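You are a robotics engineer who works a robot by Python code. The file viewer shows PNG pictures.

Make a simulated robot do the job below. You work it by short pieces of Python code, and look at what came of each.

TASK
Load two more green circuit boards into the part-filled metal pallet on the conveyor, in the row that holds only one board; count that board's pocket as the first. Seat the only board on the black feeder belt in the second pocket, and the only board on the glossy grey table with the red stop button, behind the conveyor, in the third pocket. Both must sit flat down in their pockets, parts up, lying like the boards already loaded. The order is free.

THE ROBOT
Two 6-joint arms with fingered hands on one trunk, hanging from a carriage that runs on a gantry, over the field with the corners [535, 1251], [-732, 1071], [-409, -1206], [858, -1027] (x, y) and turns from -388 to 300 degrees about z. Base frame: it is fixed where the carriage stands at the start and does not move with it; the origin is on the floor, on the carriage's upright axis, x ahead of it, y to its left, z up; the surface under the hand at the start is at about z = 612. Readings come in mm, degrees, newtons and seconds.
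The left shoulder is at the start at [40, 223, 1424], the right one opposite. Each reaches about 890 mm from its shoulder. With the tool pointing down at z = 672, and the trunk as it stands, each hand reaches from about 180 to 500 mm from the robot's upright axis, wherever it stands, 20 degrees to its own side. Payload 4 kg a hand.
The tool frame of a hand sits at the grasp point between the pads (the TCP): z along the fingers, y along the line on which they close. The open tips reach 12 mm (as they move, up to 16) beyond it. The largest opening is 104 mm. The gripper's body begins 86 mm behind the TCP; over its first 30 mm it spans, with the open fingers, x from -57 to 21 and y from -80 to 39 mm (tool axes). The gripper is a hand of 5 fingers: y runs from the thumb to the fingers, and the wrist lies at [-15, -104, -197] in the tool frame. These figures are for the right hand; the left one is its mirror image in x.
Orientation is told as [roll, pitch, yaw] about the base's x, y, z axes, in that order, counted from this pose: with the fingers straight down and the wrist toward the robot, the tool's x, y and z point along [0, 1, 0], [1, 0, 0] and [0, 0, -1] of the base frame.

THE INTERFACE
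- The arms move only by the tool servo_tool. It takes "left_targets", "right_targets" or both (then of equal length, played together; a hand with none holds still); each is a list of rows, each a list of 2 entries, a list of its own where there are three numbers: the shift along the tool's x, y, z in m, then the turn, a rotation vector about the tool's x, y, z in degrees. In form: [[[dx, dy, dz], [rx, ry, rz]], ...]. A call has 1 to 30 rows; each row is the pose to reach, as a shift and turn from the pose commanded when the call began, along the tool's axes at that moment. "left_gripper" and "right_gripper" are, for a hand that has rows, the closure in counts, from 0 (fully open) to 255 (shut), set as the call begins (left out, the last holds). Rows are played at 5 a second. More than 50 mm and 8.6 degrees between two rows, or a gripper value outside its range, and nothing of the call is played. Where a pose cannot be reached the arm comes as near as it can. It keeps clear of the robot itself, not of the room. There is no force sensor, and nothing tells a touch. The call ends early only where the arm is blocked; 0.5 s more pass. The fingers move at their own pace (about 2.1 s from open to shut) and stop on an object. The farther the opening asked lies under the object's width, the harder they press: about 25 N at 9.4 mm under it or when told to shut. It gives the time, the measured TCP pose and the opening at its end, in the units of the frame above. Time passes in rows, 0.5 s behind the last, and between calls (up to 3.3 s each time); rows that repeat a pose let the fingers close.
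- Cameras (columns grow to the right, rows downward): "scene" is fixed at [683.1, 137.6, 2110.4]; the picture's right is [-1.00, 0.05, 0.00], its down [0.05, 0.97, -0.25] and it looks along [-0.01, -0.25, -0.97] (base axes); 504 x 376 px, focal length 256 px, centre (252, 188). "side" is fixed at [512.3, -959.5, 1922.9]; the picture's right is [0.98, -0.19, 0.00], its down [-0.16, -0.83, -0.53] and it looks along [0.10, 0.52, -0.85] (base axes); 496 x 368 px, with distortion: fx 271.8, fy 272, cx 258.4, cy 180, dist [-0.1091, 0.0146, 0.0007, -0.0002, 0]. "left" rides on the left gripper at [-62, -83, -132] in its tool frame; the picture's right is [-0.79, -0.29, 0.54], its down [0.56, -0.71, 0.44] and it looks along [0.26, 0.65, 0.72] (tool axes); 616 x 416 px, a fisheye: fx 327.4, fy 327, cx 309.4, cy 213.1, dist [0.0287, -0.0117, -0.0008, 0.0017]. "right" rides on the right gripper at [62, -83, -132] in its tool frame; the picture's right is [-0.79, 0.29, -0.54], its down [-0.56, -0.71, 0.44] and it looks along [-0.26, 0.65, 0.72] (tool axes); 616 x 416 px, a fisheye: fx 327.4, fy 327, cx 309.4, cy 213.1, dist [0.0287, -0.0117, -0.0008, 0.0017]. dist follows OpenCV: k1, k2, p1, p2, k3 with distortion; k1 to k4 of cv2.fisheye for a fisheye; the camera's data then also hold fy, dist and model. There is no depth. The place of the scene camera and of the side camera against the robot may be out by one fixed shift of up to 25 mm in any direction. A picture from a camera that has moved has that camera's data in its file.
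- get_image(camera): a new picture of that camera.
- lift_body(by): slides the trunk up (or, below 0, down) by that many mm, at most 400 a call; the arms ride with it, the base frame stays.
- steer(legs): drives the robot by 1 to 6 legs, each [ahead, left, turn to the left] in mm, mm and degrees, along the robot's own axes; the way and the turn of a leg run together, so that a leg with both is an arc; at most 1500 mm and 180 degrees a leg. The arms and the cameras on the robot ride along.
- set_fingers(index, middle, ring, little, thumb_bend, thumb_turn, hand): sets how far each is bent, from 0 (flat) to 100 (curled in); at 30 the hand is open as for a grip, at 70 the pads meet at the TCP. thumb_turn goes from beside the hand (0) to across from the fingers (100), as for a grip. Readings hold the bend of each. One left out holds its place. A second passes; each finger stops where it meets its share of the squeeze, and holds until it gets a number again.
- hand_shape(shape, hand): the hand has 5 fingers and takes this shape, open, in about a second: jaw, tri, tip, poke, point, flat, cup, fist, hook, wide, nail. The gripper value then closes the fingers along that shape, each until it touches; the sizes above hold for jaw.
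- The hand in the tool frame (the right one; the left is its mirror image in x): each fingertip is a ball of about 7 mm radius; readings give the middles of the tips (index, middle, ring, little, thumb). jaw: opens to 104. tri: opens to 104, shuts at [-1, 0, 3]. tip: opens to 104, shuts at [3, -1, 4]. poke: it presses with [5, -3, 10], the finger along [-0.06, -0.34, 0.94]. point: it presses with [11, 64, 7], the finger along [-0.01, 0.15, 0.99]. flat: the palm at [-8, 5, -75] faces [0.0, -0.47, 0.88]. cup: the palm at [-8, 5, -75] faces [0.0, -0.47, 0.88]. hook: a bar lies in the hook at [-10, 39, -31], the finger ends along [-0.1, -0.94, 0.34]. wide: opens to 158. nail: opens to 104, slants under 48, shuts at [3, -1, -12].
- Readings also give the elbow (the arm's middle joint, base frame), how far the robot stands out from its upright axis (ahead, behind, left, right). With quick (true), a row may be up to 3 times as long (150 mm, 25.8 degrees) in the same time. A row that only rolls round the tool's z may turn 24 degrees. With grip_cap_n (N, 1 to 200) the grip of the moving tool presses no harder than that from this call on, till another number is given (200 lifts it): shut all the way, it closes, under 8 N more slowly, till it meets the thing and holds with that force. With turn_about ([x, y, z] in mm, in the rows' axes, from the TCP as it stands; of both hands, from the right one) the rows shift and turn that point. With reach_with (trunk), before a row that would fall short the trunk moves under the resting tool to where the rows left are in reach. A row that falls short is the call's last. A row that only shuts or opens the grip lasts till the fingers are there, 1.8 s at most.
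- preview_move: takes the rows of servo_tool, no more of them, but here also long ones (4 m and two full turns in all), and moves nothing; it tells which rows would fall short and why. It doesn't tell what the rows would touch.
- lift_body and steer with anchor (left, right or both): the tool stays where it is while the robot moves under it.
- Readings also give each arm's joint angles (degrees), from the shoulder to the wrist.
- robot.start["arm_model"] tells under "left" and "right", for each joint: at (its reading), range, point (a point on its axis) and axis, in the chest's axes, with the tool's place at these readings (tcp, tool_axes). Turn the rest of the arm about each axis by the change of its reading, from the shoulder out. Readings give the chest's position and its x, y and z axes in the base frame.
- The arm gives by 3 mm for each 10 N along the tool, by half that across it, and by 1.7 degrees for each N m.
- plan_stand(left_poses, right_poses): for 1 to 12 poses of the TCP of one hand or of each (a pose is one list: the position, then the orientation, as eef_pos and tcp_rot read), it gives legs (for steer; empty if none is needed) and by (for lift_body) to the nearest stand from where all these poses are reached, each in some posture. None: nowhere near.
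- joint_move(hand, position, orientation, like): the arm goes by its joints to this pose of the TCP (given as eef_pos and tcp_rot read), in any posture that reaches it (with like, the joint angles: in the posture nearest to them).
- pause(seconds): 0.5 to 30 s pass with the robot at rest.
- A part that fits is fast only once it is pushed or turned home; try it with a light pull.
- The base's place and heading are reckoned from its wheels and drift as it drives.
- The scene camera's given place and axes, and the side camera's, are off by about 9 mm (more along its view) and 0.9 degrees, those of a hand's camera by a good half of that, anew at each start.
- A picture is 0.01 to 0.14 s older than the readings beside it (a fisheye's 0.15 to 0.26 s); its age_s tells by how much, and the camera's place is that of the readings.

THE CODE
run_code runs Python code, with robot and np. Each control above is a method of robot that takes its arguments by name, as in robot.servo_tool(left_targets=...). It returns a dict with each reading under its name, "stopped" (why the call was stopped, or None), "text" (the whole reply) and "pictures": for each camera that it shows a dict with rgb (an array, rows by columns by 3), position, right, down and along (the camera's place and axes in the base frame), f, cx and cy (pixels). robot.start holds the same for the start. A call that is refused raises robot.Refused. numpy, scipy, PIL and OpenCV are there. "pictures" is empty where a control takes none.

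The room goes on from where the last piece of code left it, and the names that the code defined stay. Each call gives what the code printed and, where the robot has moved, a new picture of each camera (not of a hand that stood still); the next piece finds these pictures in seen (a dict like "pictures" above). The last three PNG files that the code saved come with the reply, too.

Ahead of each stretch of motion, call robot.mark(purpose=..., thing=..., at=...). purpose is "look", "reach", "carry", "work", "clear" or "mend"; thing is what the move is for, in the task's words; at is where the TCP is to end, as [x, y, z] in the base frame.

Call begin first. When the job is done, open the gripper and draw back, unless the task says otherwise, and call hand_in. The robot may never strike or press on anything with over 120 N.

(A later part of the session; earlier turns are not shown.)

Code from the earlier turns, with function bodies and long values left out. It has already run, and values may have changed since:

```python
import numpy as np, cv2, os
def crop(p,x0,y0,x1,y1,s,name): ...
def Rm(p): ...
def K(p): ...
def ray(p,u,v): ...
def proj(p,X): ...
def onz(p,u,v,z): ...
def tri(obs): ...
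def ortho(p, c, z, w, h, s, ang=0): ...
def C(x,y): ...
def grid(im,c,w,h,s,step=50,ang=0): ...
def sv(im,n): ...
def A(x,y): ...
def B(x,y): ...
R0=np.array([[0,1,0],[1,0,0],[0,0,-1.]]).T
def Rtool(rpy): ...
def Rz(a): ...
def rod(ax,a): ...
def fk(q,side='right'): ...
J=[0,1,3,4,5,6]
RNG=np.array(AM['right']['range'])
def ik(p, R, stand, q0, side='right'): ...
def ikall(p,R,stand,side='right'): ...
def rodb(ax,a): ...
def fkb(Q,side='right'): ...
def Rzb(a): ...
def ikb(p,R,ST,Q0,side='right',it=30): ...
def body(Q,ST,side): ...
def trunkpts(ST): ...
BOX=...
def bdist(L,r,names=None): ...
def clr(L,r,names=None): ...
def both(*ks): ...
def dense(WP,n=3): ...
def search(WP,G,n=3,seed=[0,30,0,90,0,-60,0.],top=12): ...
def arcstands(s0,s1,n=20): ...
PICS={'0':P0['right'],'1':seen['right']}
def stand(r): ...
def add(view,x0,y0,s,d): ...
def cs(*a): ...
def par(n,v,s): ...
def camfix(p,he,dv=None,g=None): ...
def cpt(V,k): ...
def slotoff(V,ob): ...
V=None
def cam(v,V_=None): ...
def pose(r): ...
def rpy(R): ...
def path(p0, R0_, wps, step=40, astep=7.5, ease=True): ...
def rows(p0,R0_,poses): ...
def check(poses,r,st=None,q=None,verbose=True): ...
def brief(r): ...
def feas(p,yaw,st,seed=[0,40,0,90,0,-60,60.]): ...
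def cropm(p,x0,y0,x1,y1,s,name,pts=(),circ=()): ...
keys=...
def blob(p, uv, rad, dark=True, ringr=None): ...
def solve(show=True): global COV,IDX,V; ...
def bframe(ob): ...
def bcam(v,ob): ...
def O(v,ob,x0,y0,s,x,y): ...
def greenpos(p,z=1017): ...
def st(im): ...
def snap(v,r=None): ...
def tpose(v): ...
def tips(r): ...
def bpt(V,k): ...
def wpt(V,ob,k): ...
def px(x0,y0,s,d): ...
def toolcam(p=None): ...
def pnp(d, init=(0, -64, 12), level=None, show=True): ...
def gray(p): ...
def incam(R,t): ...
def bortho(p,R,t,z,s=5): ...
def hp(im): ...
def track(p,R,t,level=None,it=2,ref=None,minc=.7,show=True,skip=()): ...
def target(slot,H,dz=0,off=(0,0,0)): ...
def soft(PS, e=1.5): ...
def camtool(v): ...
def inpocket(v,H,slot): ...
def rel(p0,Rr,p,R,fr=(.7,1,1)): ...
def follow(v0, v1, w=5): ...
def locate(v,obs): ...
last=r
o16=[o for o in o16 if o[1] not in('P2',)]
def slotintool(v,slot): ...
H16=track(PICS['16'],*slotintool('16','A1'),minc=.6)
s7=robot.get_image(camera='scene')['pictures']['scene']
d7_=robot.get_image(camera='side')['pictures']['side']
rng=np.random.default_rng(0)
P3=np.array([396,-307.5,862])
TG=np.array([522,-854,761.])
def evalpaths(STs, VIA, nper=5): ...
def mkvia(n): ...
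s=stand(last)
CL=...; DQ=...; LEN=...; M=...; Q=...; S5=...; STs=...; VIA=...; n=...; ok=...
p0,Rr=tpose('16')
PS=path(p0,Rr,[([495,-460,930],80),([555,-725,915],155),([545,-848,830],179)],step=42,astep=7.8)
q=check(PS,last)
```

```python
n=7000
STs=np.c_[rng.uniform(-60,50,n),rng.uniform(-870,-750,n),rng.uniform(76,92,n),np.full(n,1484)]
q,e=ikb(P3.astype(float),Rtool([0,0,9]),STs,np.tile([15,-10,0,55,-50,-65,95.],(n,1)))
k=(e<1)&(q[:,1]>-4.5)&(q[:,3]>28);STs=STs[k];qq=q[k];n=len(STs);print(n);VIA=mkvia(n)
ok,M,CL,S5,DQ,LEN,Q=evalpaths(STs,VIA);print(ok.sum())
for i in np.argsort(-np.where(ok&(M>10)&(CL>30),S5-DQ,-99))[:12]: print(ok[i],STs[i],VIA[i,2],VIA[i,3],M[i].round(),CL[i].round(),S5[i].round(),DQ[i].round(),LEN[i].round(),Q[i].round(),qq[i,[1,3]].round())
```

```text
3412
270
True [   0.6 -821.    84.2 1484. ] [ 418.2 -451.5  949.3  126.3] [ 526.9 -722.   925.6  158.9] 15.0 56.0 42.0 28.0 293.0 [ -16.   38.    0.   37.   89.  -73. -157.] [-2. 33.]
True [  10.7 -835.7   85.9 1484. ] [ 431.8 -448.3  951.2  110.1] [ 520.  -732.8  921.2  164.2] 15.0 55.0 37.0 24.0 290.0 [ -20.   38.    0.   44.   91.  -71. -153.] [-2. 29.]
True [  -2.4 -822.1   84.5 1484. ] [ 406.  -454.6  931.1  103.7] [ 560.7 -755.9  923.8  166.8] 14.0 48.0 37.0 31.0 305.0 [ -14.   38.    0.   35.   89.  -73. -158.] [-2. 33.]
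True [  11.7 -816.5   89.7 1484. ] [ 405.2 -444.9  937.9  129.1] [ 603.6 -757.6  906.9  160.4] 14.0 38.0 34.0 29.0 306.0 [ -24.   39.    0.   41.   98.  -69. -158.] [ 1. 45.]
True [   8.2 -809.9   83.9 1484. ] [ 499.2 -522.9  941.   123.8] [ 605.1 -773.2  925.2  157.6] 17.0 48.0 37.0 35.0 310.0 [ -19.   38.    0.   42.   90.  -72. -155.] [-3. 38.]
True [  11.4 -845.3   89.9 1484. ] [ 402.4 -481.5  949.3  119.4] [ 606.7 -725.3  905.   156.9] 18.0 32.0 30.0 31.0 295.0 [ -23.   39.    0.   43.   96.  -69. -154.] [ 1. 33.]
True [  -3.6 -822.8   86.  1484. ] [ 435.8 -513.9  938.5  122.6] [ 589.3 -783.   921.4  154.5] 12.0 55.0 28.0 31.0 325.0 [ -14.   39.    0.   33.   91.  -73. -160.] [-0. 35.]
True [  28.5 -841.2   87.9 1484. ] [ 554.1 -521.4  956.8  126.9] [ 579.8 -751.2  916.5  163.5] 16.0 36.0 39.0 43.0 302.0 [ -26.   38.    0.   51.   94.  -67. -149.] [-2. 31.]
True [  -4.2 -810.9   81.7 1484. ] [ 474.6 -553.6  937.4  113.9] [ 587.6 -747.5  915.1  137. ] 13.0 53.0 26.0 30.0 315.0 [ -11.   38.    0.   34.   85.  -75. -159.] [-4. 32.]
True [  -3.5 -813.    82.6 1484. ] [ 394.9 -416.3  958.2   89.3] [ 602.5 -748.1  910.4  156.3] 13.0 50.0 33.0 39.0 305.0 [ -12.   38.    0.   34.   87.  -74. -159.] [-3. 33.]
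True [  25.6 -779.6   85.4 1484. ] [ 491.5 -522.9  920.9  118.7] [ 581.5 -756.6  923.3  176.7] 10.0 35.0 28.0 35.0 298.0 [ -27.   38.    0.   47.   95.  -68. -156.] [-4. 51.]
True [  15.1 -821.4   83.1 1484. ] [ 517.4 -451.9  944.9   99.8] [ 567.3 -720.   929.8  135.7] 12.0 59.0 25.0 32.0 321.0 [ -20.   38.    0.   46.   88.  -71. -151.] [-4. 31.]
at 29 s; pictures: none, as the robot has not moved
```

```python
s=stand(last);ST,v=arcstands(s,[20,-820,s[2],s[3]]);print(v)
n=len(ST);print(clr(*body(np.tile(last['right_joint angles'],(n,1)),ST,'right')).min(),clr(*body(np.tile(last['left_joint angles'],(n,1)),ST,'left')).min())
robot.mark(purpose='reach',thing='board on the glossy grey table',at=[522,-854,761])
r=robot.steer(legs=[[v[0],v[1],0]]);last=r;brief(r);print(stand(r))
snap('17');p0,Rr=tpose('17')
PS=path(p0,Rr,[([425,-470,945],100),([535,-735,920],160),([545,-850,835],179)],step=44,astep=8)
q=check(PS,last);print(len(PS))
print(robot.preview_move(right_targets=rows(p0,Rr,PS))['text'])
check(path(*PS[-1],[(TG,179)],step=30),last,q=q)
print(robot.preview_move(right_targets=rows(p0,Rr,path(p0,Rr,[([396,-307,915],9),(P3,9)])))['text'])
cropm(PICS['17'],0,0,616,416,2,'a.png',pts=proj(camfix(PICS['17'],V['he']),[wpt(V,*k) for k in keys]))
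```

```text
[-69.1  95. ]
98.76057345355127 311.8634634092048
stopped None
clock 30.8
right_eef_pos [385.8, -355.3, 915.7]
right_tcp_rot [0.2, -0.2, 8.9]
right_width 26.9
right_fingertips [[7.4, 21.0, 4.1], [-10.3, 21.1, 3.8], [-26.1, -6.4, -55.6], [-42.0, -10.4, -61.6], [0.8, -20.7, 2.9]]
right_bend [59.0, 59.0, 95.0, 96.0, 59.0, 100.0]
right_joint angles [13.0, -5.3, 0.0, 67.4, -42.8, -75.1, 86.4]
chest position [17.1, -818.1, 1484.4]
[]
[  17.1 -818.1   85.  1484.4]
[ 385. -355.  920.] [ 0. -0. 14.] [ 11.  -5.  70. -42. -73.  81.] err 0.0 arm 138 hand 117
[ 386. -357.  925.] [ 0. -0. 21.] [  9.  -4.  75. -40. -70.  73.] err 0.0 arm 155 hand 129
[ 388. -362.  930.] [ 0. -0. 29.] [  6.  -3.  80. -36. -67.  65.] err 0.0 arm 164 hand 145
[ 390. -368.  933.] [ 0. -0. 37.] [  3.  -2.  84. -32. -64.  56.] err 0.0 arm 165 hand 153
[ 392. -377.  936.] [ 0. -0. 45.] [  1.   0.  89. -26. -62.  47.] err 0.0 arm 169 hand 148
[ 396. -386.  939.] [ 0. -0. 53.] [ -2.   2.  93. -19. -60.  38.] err 0.0 arm 175 hand 143
[ 400. -398.  941.] [ 0. -0. 61.] [ -5.   5.  97. -12. -59.  30.] err 0.0 arm 183 hand 136
[ 404. -410.  943.] [ 0. -0. 68.] [ -8.   9. 100.  -4. -57.  22.] err 0.0 arm 180 hand 128
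[ 409. -424.  944.] [ 0. -0. 76.] [-10.  13. 103.   5. -56.  14.] err 0.0 arm 178 hand 120
[ 414. -438.  944.] [ 0. -0. 84.] [-13.  18. 105.  13. -55.   7.] err 0.0 arm 177 hand 111
[ 419. -453.  945.] [ 0. -0. 92.] [-16.  23. 107.  22. -53.  -0.] err 0.0 arm 177 hand 102
[ 425. -469.  945.] [  0.  -0. 100.] [-19.  29. 108.  32. -51.  -8.] err 0.0 arm 175 hand 94
[ 433. -489.  945.] [  0.   0. 107.] [-22.  35. 109.  42. -48. -16.] err 0.0 arm 158 hand 83
[ 446. -515.  943.] [  0.   0. 115.] [-27.  43. 109.  53. -43. -25.] err 0.0 arm 137 hand 71
[ 462. -547.  942.] [  0.   0. 123.] [-33.  52. 109.  67. -37. -37.] err 0.0 arm 116 hand 62
[ 480. -583.  939.] [  0.   0. 131.] [-39.  61. 107.  85. -32. -54.] err 0.0 arm 94 hand 59
[ 498. -621.  935.] [  0.   0. 139.] [-44.  69. 103. 107. -30. -76.] err 0.0 arm 76 hand 58
[ 514. -661.  931.] [  0.   0. 146.] [-48.  73.  98. 123. -33. -98.] err 0.0 arm 66 hand 69
[ 528. -701.  926.] [  0.   0. 154.] [ -51.   74.   93.  131.  -38. -113.] err 0.0 arm 66 hand 80
[ 536. -742.  918.] [  0.   0. 161.] [ -54.   73.   90.  132.  -44. -123.] err 0.0 arm 75 hand 91
[ 541. -780.  898.] [  0.   0. 168.] [ -51.   67.   86.  124.  -50. -128.] err 0.0 arm 84 hand 106
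[ 544. -813.  870.] [  0.   0. 173.] [ -46.   59.   79.  114.  -58. -133.] err 0.0 arm 95 hand 126
[ 545. -838.  847.] [  0.   0. 177.] [ -42.   54.   73.  108.  -63. -139.] err 0.0 arm 108 hand 143
[ 545. -850.  835.] [  0.   0. 179.] [ -40.   51.   70.  105.  -65. -142.] err 0.0 arm 113 hand 147
24
every row is in reach
right fingertips at the last pose, as now bent (base frame): [[523.0, -858.0, 831.0], [524.0, -841.0, 831.0], [552.0, -826.0, 890.0], [555.0, -810.0, 897.0], [565.0, -852.0, 832.0]]
[ 540. -851.  819.] [  0.   0. 179.] [ -37.   48.   66.  102.  -66. -143.] err 0.0 arm 118 hand 138
[ 532. -852.  793.] [  0.   0. 179.] [ -31.   43.   59.   97.  -68. -146.] err 0.0 arm 123 hand 126
[ 525. -853.  772.] [  0.   0. 179.] [ -25.   40.   51.   93.  -70. -150.] err 0.0 arm 126 hand 119
[ 522. -854.  761.] [  0.   0. 179.] [ -22.   38.   46.   91.  -70. -152.] err 0.0 arm 128 hand 116
every row is in reach
right fingertips at the last pose, as now bent (base frame): [[415.0, -299.0, 858.0], [418.0, -315.0, 858.0], [393.0, -336.0, 917.0], [393.0, -352.0, 924.0], [375.0, -312.0, 859.0]]
at 31 s; pictures: scene, right, left, side, a.png
```

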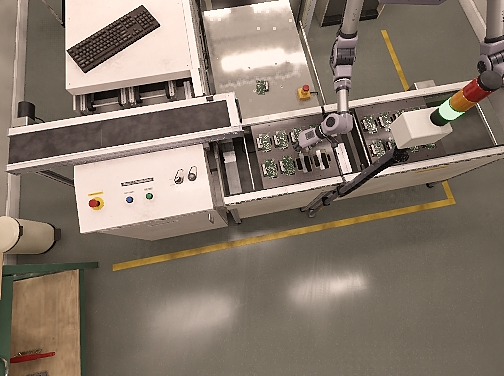

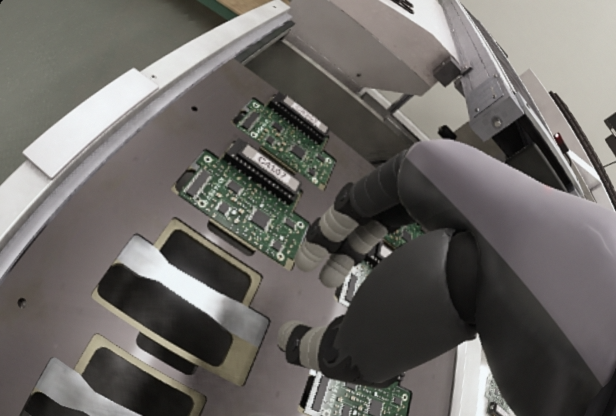

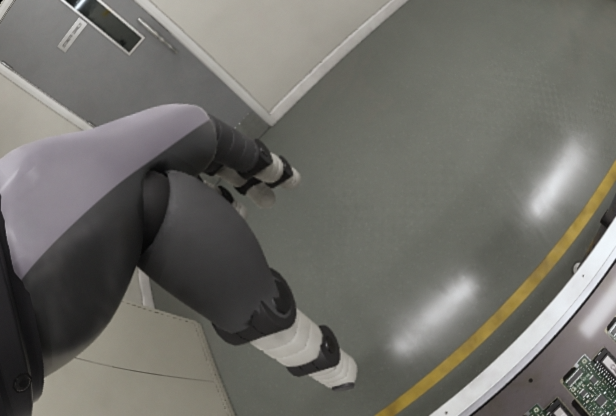

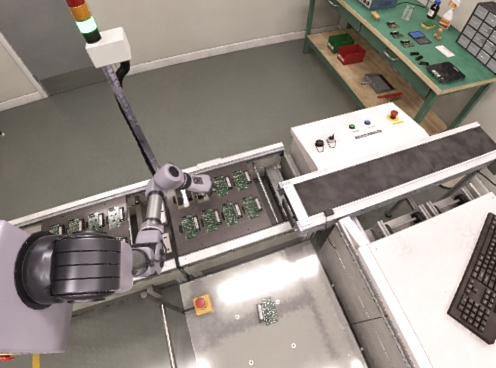

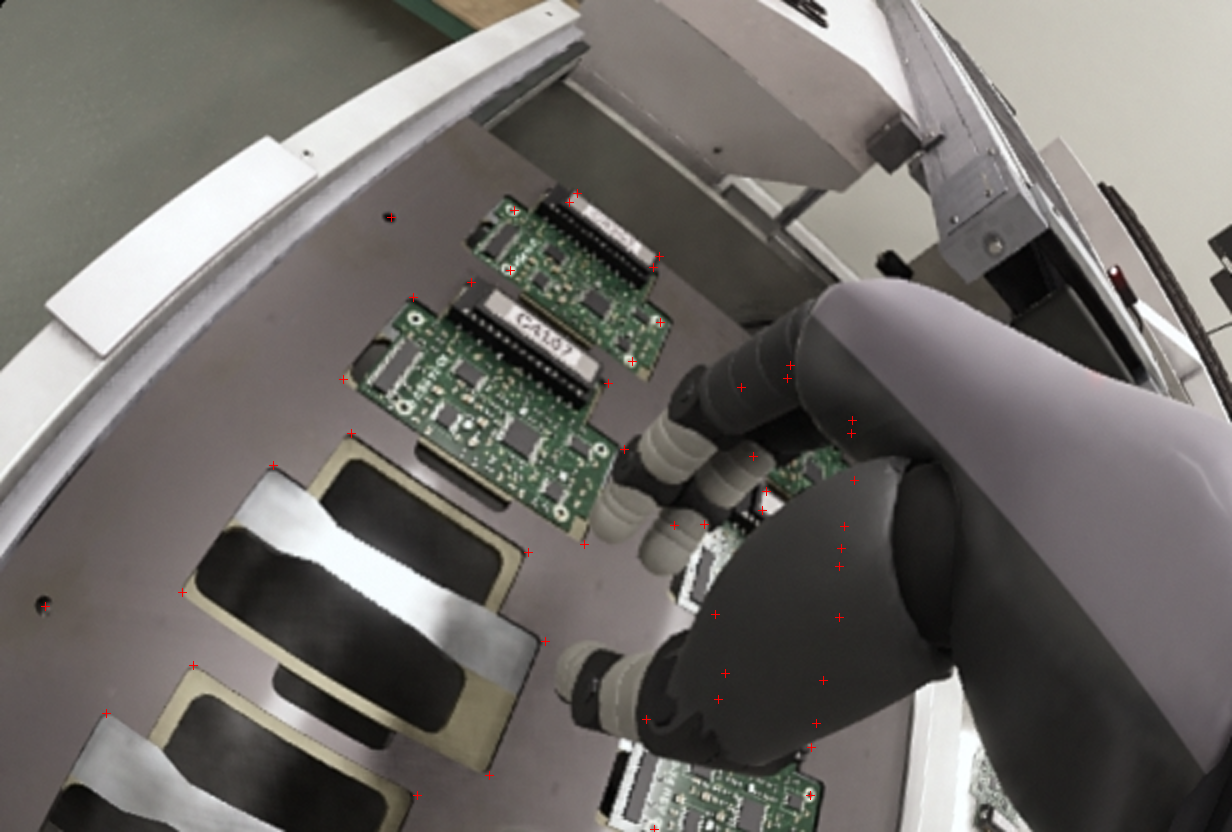

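```python
PS=soft(path(p0,Rr,[([405,-425,935],55),([440,-520,945],110),([535,-735,920],161),([540,-852,830],179)],step=44,astep=8))
q=check(PS,last,verbose=False);pv=robot.preview_move(right_targets=rows(p0,Rr,PS))['text'];print(len(PS),pv)
if pv.startswith('every'):
    r=robot.servo_tool(right_targets=rows(p0,Rr,PS),right_gripper=160);last=r;brief(r)
    snap('18');print(tpose('18')[0],rpy(tpose('18')[1]))
    cropm(PICS['18'],130,196,370,416,6,'a.png')
```

```text
25 every row is in reach
right fingertips at the last pose, as now bent (base frame): [[518.0, -860.0, 826.0], [518.0, -843.0, 826.0], [547.0, -828.0, 885.0], [550.0, -812.0, 892.0], [560.0, -854.0, 827.0]]
stopped None
clock 36.3
right_eef_pos [537.4, -854.4, 830.7]
right_tcp_rot [-0.1, -0.2, 178.7]
right_width 37.3
right_fingertips [[7.9, 25.8, 3.7], [-10.2, 26.0, 4.8], [-26.1, -6.4, -55.6], [-42.0, -10.4, -61.6], [-0.5, -26.8, 3.7]]
right_bend [55.0, 55.0, 95.0, 96.0, 56.0, 100.0]
right_joint angles [-40.4, 50.5, 0.0, 70.3, 104.4, -64.1, -141.6]
chest position [16.9, -818.2, 1484.4]
["right joints allow a turn about the tool's z of: [70.0, -70.0]"]
[ 539.5 -855.3  831.2] [ -0.1  -0.1 178.7]
at 36 s; pictures: scene, right, side, a.png
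```

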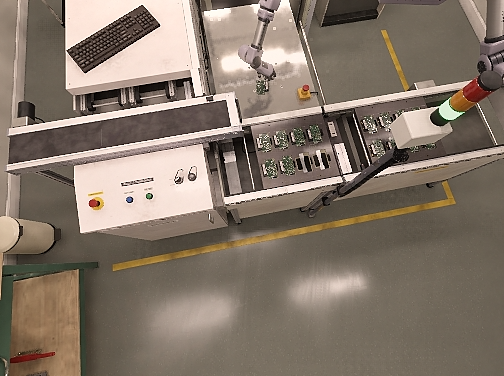

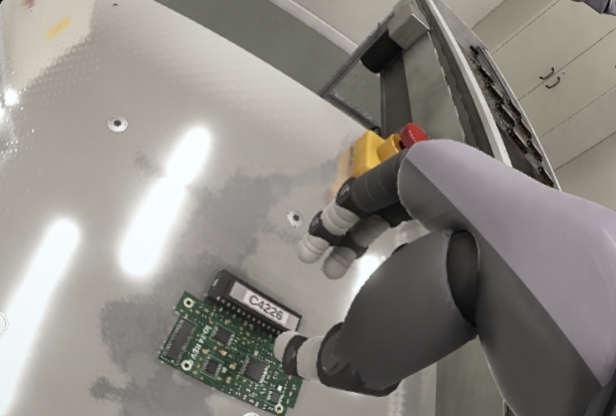

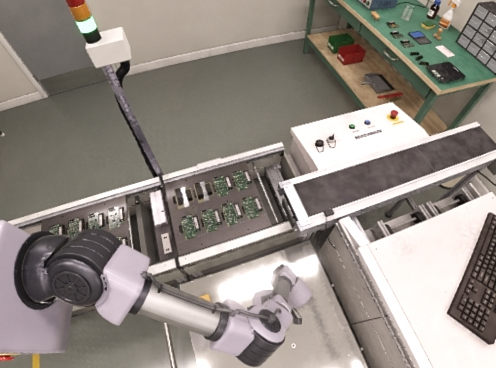

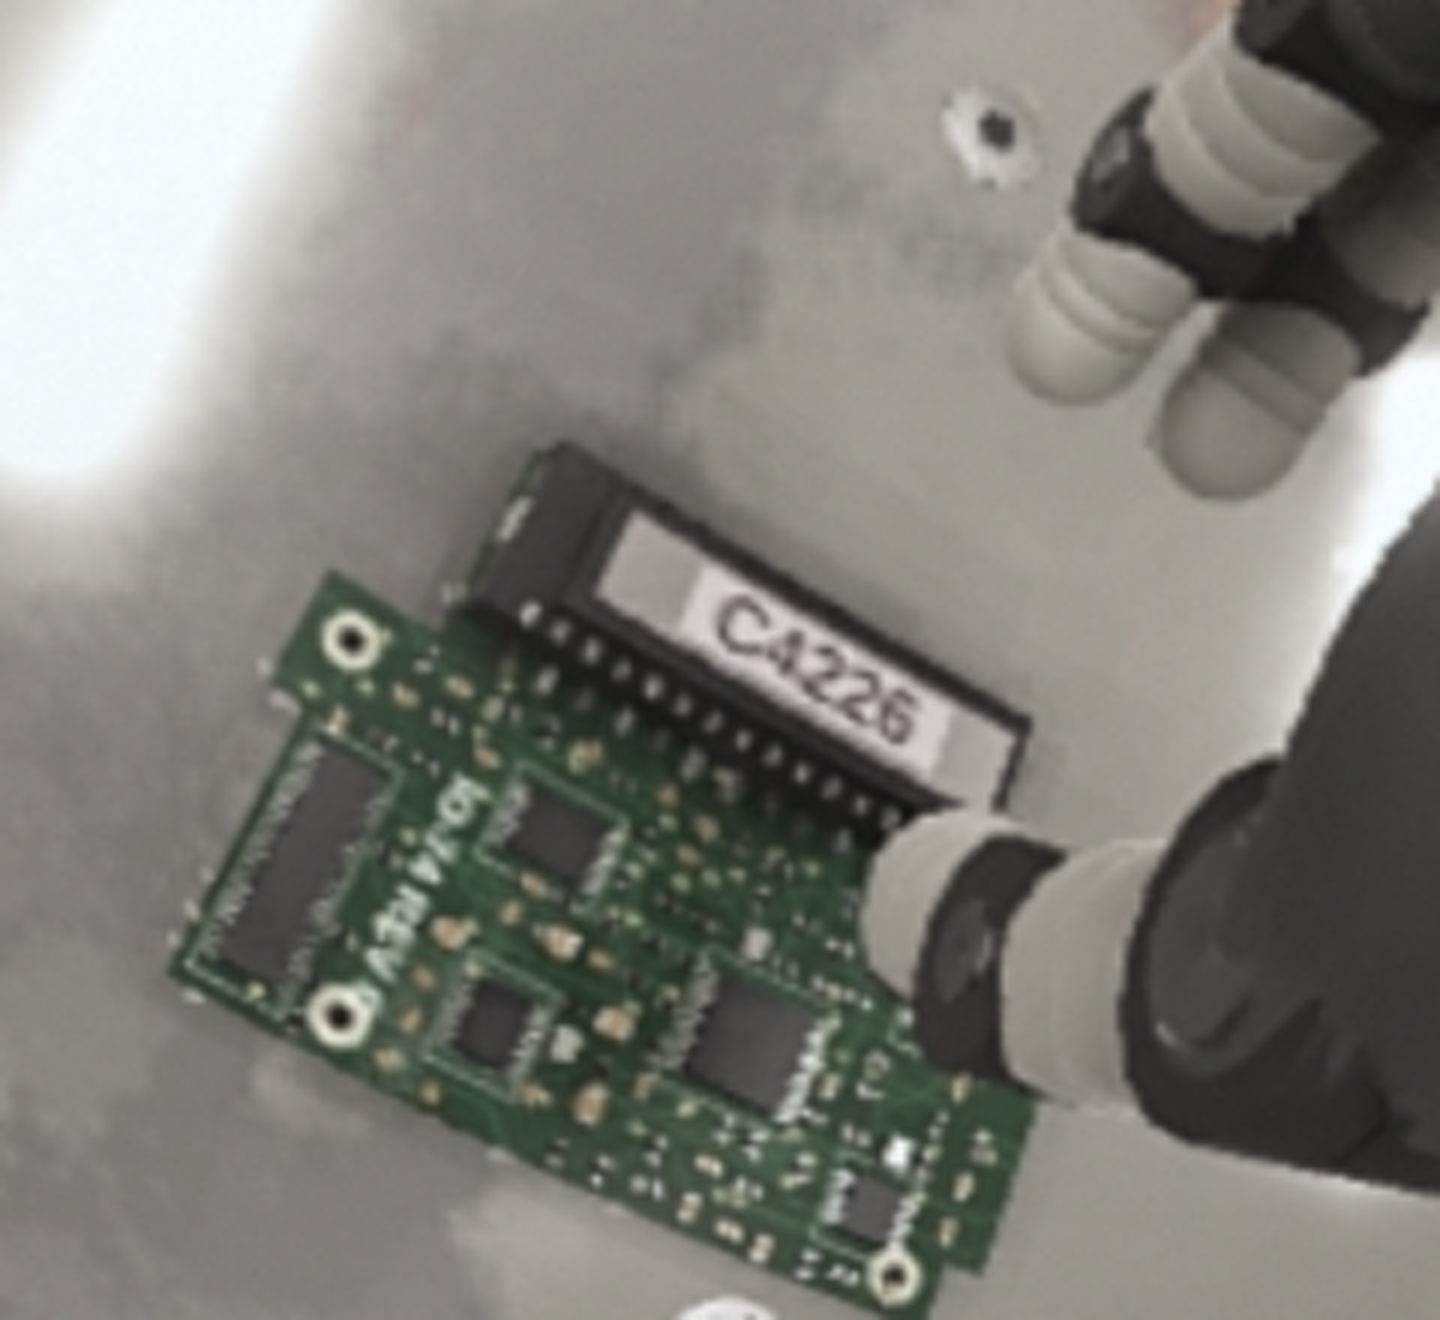

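```python
d18=px(130,196,6,dict(H1=(339,1016),H2=(351,640),H3=(894,1276),L1=(596,592),L2=(635,510),L4=(1018,733),O1=(331,568),O2=(272,676),O3=(166,972),K1=(750,1041),K2=(756,942)))
pnp(d18,init=(0,-50,80));H18=pnp(d18,init=(0,-50,80),level=.3)
def grasp(v,H,depth=14.3):
    p,R=tpose(v);foot=p+R@(H[0]@[63.9,3,V['hz'][0]]+H[1]);ax=R@H[0][:,0];yaw=np.degrees(np.arctan2(ax[1],ax[0]))
    return foot+[0,0,depth]-Rz(yaw)@[1,0,0],yaw
g,yaw=grasp('18',H18);print(g,yaw)
p0,Rr=tpose('18')
PS=soft(path(p0,Rr,[(g+[0,0,18],yaw)],step=24),e=1)
r=robot.servo_tool(right_targets=rows(p0,Rr,PS));last=r;brief(r)
snap('19');p0,Rr=tpose('19');print(p0,rpy(Rr))
pp,RR=tpose('18');Hg=(Rr.T@RR@H18[0],Rr.T@(RR@H18[1]+pp-p0));print('expected',Hg[0]@[63.9,3,V['hz'][0]]+Hg[1])
H19=track(PICS['19'],*Hg,minc=.6);H19=track(PICS['19'],*H19,minc=.6)
cropm(PICS['19'],130,196,370,416,6,'a.png',pts=proj(toolcam(),[H19[0]@bpt(V,k)+H19[1] for k in d18]))
```

```text
connector foot in tool [-0.3 11.1 79.3] rot [0.8 0.5 0. ] sd [0.2 0.2 0.8 0.8 0.6 0.2] rms 0.22749999999999998
connector foot in tool [-0.4 11.2 79.1] rot [0.1 0.1 0. ] sd [0.2 0.2 0.5 0.3 0.3 0.1] rms 0.24149999999999996
[ 529.1 -854.6  766.3] 178.68499745530605
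stopped None
clock 37.5
right_eef_pos [527.8, -853.8, 783.1]
right_tcp_rot [-0.2, -0.2, 178.8]
right_width 37.3
right_fingertips [[7.9, 25.8, 3.7], [-10.2, 26.0, 4.8], [-26.1, -6.4, -55.6], [-42.0, -10.4, -61.6], [-0.5, -26.8, 3.7]]
right_bend [55.0, 55.0, 95.0, 96.0, 56.0, 100.0]
right_joint angles [-28.6, 41.9, 0.0, 56.1, 95.2, -68.7, -147.3]
chest position [16.9, -818.3, 1484.4]
["right joints allow a turn about the tool's z of: [80.0, -60.0]"]
[ 529.6 -855.   784.4] [ -0.1  -0.2 178.7]
expected [-0.3  1.3 32.3]
n 27 foot in tool [-0.14 -1.14 32.68] rot [ 0.65  0.32 -0.08] sd [0.09 0.06 0.32 0.39 0.32 0.1 ] rms 0.36
n 27 foot in tool [-0.14 -1.14 32.71] rot [ 0.68  0.33 -0.08] sd [0.09 0.06 0.32 0.4  0.32 0.1 ] rms 0.36
at 38 s; pictures: scene, right, side, a.png
```

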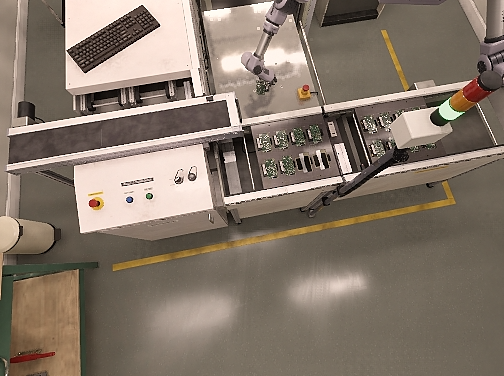

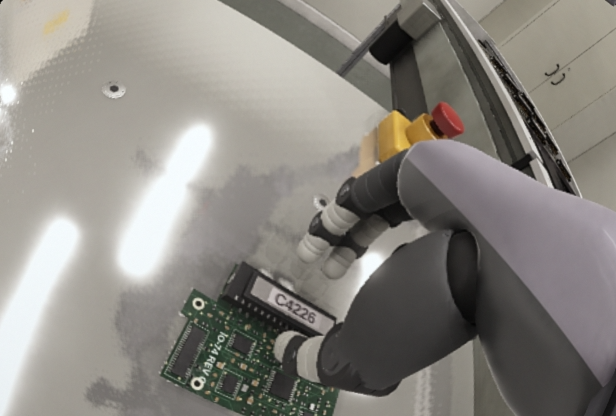

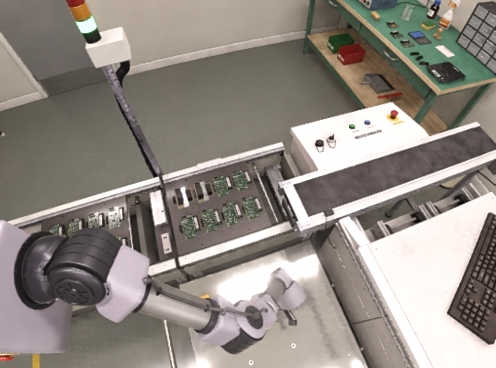

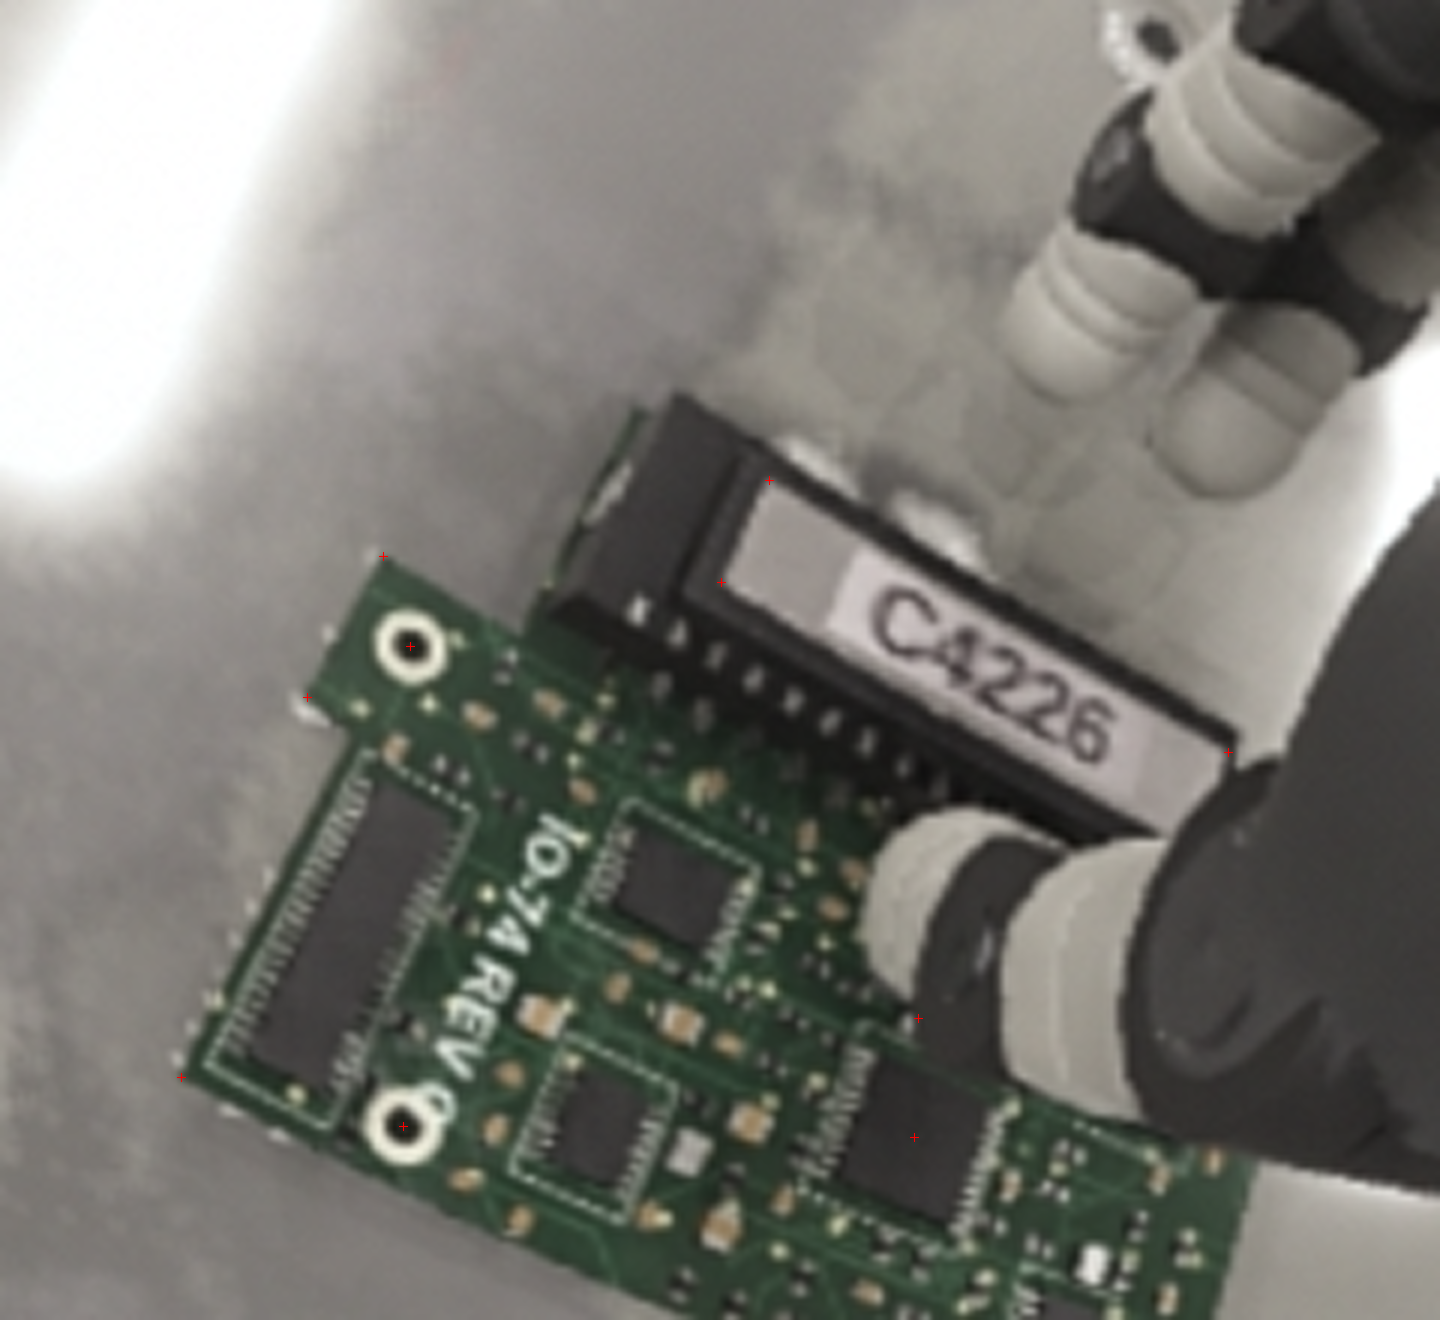

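```python
r=robot.servo_tool(right_targets=[[[-.0004,-.0018,z/1000],[0,0,0]] for z in (9,15.5,18.3)]);last=r;brief(r)
snap('20');print(tpose('20')[0])
H20=track(PICS['20'],H19[0],H19[1]+[0,1.8,-18.3],minc=.6)
```

```text
stopped None
clock 38.4
right_eef_pos [529.3, -852.1, 766.0]
right_tcp_rot [-0.1, -0.2, 178.9]
right_width 37.4
right_fingertips [[7.9, 25.8, 3.7], [-10.2, 26.0, 4.8], [-26.1, -6.4, -55.6], [-42.0, -10.4, -61.6], [-0.5, -26.8, 3.7]]
right_bend [55.0, 55.0, 95.0, 96.0, 56.0, 100.0]
right_joint angles [-22.1, 39.2, 0.0, 46.6, 92.1, -70.7, -152.1]
chest position [17.0, -818.3, 1484.4]
["right joints allow a turn about the tool's z of: [90.0, -50.0]"]
[ 530.3 -855.8  767.1]
n 29 foot in tool [ 0.03  1.86 15.61] rot [ 0.28  0.1  -0.14] sd [0.08 0.06 0.25 0.32 0.3  0.09] rms 0.41
at 38 s; pictures: scene, right, side
```

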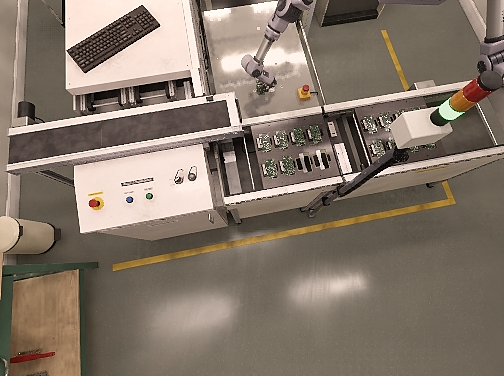

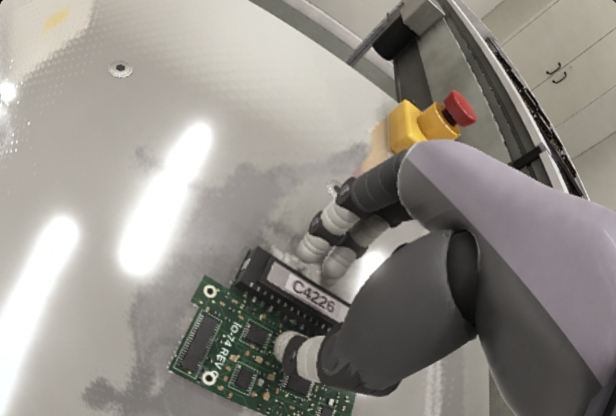

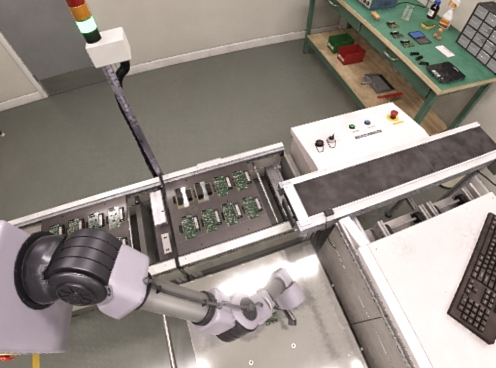

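```python
r=robot.servo_tool(right_targets=[[[0,.0005,.001],[0,0,0]]]*4,right_gripper=255,grip_cap_n=15);brief(r)
snap('21',r);H21=track(PICS['21'],*H20,minc=.6)
if 10<r['right_width']<23:
    robot.mark(purpose='carry',thing='table board to the third pocket',at=[396,-307,862])
    r=robot.servo_tool(right_targets=[[[0,0,-z/1000],[0,0,0]] for z in (2,10,22,30)]);last=r;brief(r)
    snap('22');H22=track(PICS['22'],*H21,minc=.6)
    cropm(PICS['22'],130,196,370,416,6,'a.png')
```

```text
stopped None
clock 39.7
right_eef_pos [531.8, -853.1, 765.8]
right_tcp_rot [0.1, 0.5, 178.9]
right_width 25.6
right_fingertips [[6.7, 22.2, 3.7], [-10.3, 21.3, 4.0], [-26.1, -6.4, -55.6], [-42.0, -10.4, -61.6], [0.4, -19.5, 2.9]]
right_bend [59.0, 58.0, 95.0, 96.0, 61.0, 100.0]
right_joint angles [-22.4, 39.3, 0.0, 47.1, 91.7, -70.0, -151.6]
chest position [17.4, -818.3, 1484.4]
["right joints allow a turn about the tool's z of: [90.0, -50.0]"]
n 28 foot in tool [ 0.06  5.06 13.84] rot [-0.07  0.07 -0.  ] sd [0.08 0.06 0.26 0.32 0.29 0.1 ] rms 0.54
at 40 s; pictures: scene, right, side
```

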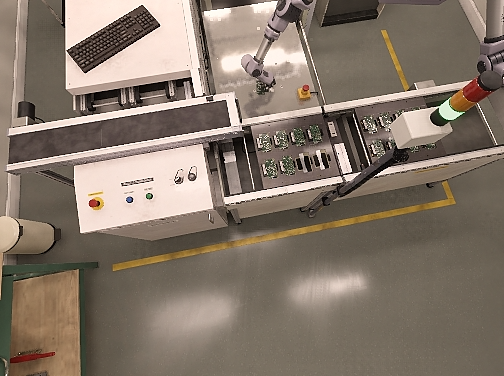

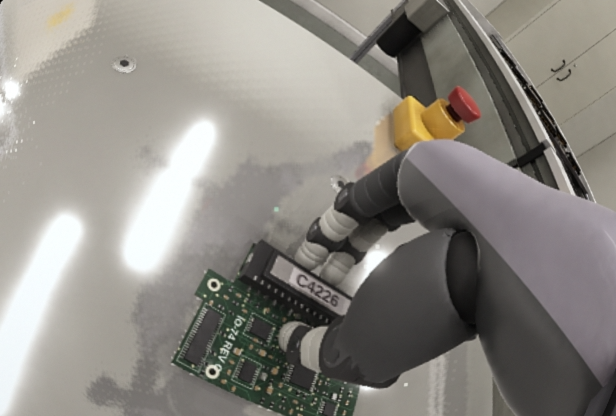

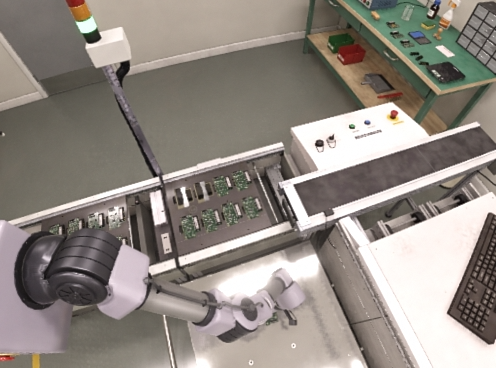

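```python
r=robot.servo_tool(right_targets=[[[0,0,-.0015],[0,0,0]]]*2);last=r;brief(r)
snap('21b');H21=track(PICS['21b'],*H21,minc=.6)
cropm(PICS['21b'],130,196,370,416,6,'a.png')
```

```text
stopped None
clock 40.6
right_eef_pos [531.0, -853.6, 765.5]
right_tcp_rot [0.0, 0.4, 178.8]
right_width 18.3
right_fingertips [[6.7, 22.2, 3.7], [-10.5, 22.6, 4.4], [-26.1, -6.4, -55.6], [-42.0, -10.4, -61.6], [-1.6, -11.5, 3.1]]
right_bend [58.0, 58.0, 95.0, 96.0, 67.0, 100.0]
right_joint angles [-22.5, 39.3, 0.0, 47.2, 91.9, -70.1, -151.6]
chest position [17.3, -818.3, 1484.3]
["right joints allow a turn about the tool's z of: [90.0, -50.0]"]
n 27 foot in tool [ 0.01  4.41 13.98] rot [-0.2   0.06 -0.  ] sd [0.07 0.06 0.24 0.3  0.28 0.09] rms 0.1
at 41 s; pictures: scene, right, side, a.png
```

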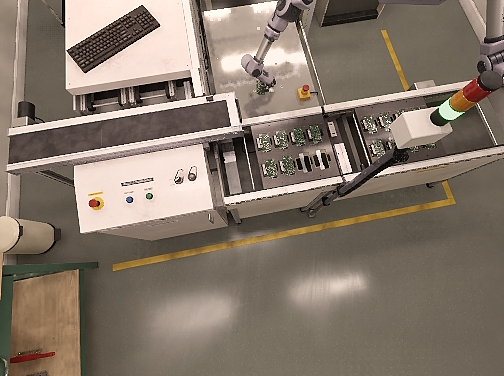

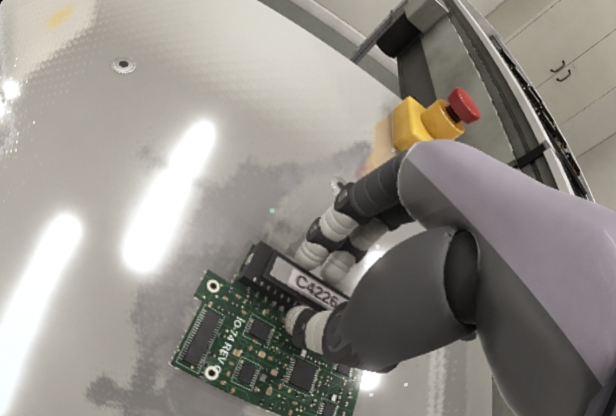

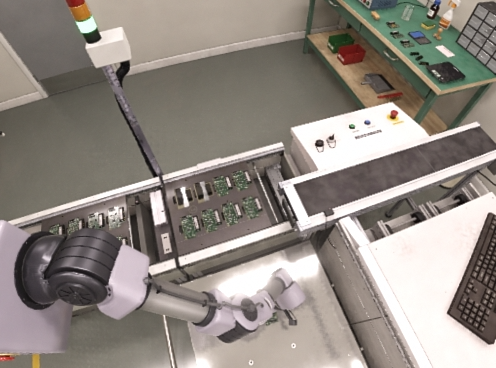

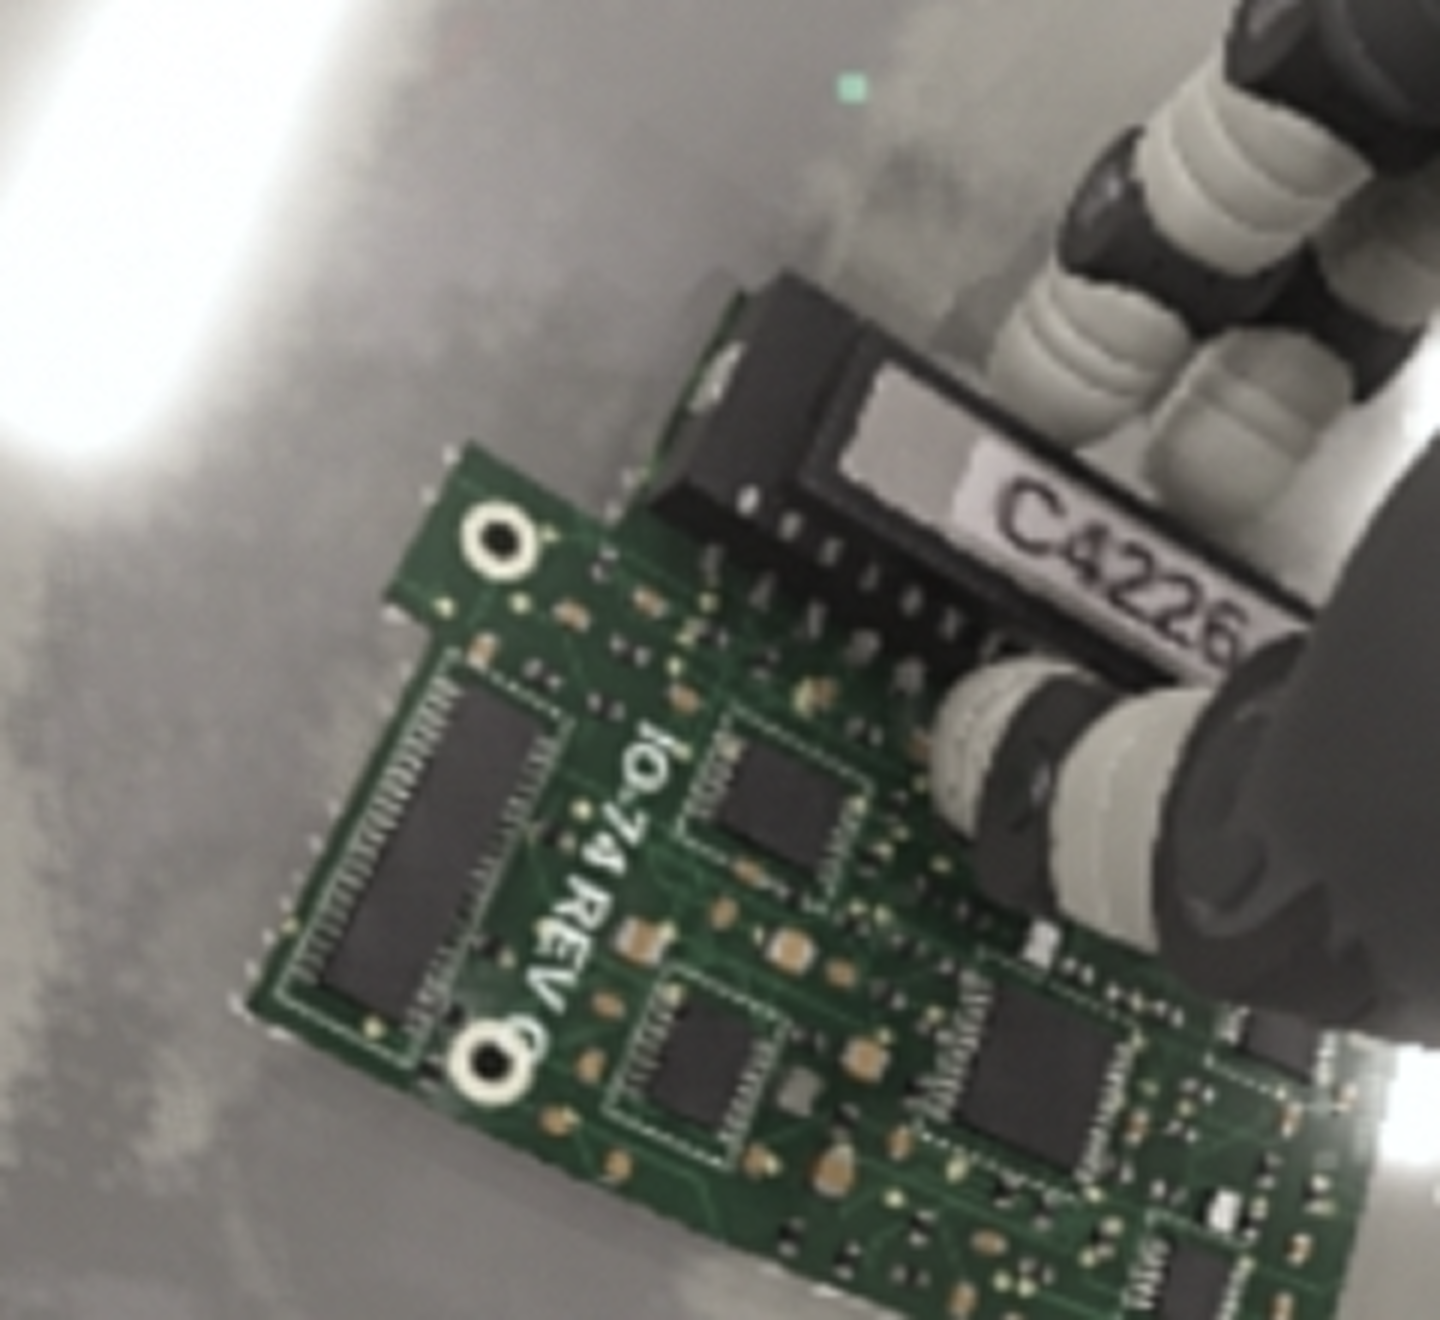

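```python
robot.mark(purpose='carry',thing='table board to the third pocket',at=[396,-307,862])
r=robot.servo_tool(right_targets=[[[0,0,-z/1000],[0,0,0]] for z in (3,12,26,38)]);last=r;brief(r)
snap('22');H22=track(PICS['22'],*H21,minc=.6)
pt,Rt=target('P3',H22);print(pt,rpy(Rt))
p0,Rr=tpose('22')
PS=soft(path(p0,Rr,[([535,-820,875],174),([530,-730,925],160),([440,-520,945],110),([405,-410,935],55),(pt+[0,0,45],rpy(Rt))],step=44,astep=8))
q=check(PS,last);print(len(PS),robot.preview_move(right_targets=rows(p0,Rr,PS))['text'])
```

```text
stopped None
clock 41.9
right_eef_pos [529.2, -852.4, 803.3]
right_tcp_rot [-0.1, 0.2, 178.8]
right_width 17.5
right_fingertips [[7.2, 19.9, 4.6], [-10.3, 20.6, 2.6], [-26.7, -5.0, -64.7], [-43.6, -8.0, -69.6], [-0.2, -11.3, 3.0]]
right_bend [60.0, 61.0, 100.0, 100.0, 67.0, 100.0]
right_joint angles [-34.8, 45.4, 0.0, 64.7, 98.5, -66.0, -143.0]
chest position [16.8, -818.3, 1484.4]
["right joints allow a turn about the tool's z of: [80.0, -60.0]"]
n 28 foot in tool [ 0.06  4.4  13.73] rot [-0.05 -0.   -0.39] sd [0.08 0.06 0.26 0.32 0.31 0.09] rms 0.55
[ 393.7 -307.3  861.9] [0.  0.  7.8]
[ 533. -847.  829.] [  0.   0. 178.] [ -40.   50.   71.  104.  -63. -140.] err 0.0 arm 120 hand 133
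[ 535. -827.  866.] [  0.   0. 175.] [ -48.   58.   80.  113.  -57. -135.] err 0.0 arm 108 hand 141
[ 534. -796.  895.] [  0.   0. 171.] [ -53.   67.   86.  123.  -50. -130.] err 0.0 arm 95 hand 120
[ 532. -758.  916.] [  0.   0. 165.] [ -55.   73.   90.  131.  -44. -126.] err 0.0 arm 82 hand 101
[ 528. -717.  927.] [  0.   0. 158.] [ -54.   76.   93.  134.  -40. -118.] err 0.0 arm 71 hand 86
[ 517. -678.  933.] [  0.   0. 150.] [ -51.   75.   97.  130.  -34. -106.] err 0.0 arm 68 hand 80
[ 502. -640.  937.] [  0.   0. 142.] [-48.  73. 102. 117. -29. -87.] err 0.0 arm 76 hand 66
[ 484. -606.  941.] [  0.   0. 134.] [-44.  67. 107.  96. -27. -63.] err 0.0 arm 91 hand 61
[ 467. -575.  943.] [  0.   0. 126.] [-39.  58. 110.  74. -31. -42.] err 0.0 arm 112 hand 63
[ 452. -546.  944.] [  0.   0. 119.] [-34.  49. 111.  59. -37. -28.] err 0.0 arm 132 hand 65
[ 441. -522.  945.] [  0.   0. 111.] [-29.  41. 111.  47. -41. -17.] err 0.0 arm 150 hand 70
[ 434. -502.  945.] [  0.   0. 103.] [-26.  35. 111.  37. -45.  -9.] err 0.0 arm 166 hand 77
[ 427. -485.  944.] [ 0.  0. 95.] [-22.  29. 110.  27. -48.  -1.] err 0.0 arm 176 hand 84
[ 422. -470.  943.] [ 0.  0. 87.] [-19.  23. 109.  18. -51.   6.] err 0.0 arm 175 hand 90
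[ 417. -455.  941.] [ 0.  0. 80.] [-16.  18. 107.   9. -53.  13.] err 0.0 arm 174 hand 97
[ 412. -442.  940.] [ 0.  0. 72.] [-13.  13. 104.   1. -55.  20.] err 0.0 arm 172 hand 103
[ 408. -428.  937.] [ 0.  0. 64.] [-10.   9. 101.  -7. -57.  27.] err 0.0 arm 173 hand 111
[ 405. -412.  935.] [ 0.  0. 56.] [ -7.   6.  97. -15. -58.  35.] err 0.0 arm 175 hand 120
[ 403. -396.  933.] [ 0.  0. 48.] [ -3.   3.  92. -22. -60.  44.] err 0.0 arm 174 hand 130
[ 400. -379.  929.] [ 0.  0. 41.] [  1.   0.  86. -28. -62.  52.] err 0.0 arm 166 hand 141
[ 398. -363.  925.] [ 0.  0. 33.] [  6.  -1.  80. -33. -64.  61.] err 0.0 arm 162 hand 148
[ 396. -346.  920.] [ 0.  0. 25.] [ 10.  -3.  72. -37. -67.  70.] err 0.0 arm 154 hand 128
[ 395. -328.  914.] [ 0.  0. 17.] [ 16.  -3.  64. -40. -69.  80.] err 0.0 arm 123 hand 104
[ 394. -314.  909.] [ 0.  0. 11.] [ 20.  -4.  55. -42. -71.  88.] err 0.0 arm 99 hand 89
[ 394. -309.  907.] [0. 0. 8.] [ 23.  -4.  51. -42. -71.  92.] err 0.0 arm 88 hand 84
[ 394. -307.  907.] [0. 0. 8.] [ 23.  -4.  51. -42. -71.  92.] err 0.0 arm 87 hand 83
26 every row is in reach
right fingertips at the last pose, as now bent (base frame): [[411.0, -295.0, 902.0], [413.0, -312.0, 903.0], [391.0, -333.0, 971.0], [390.0, -349.0, 976.0], [381.0, -307.0, 903.0]]
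at 42 s; pictures: scene, right, side
```

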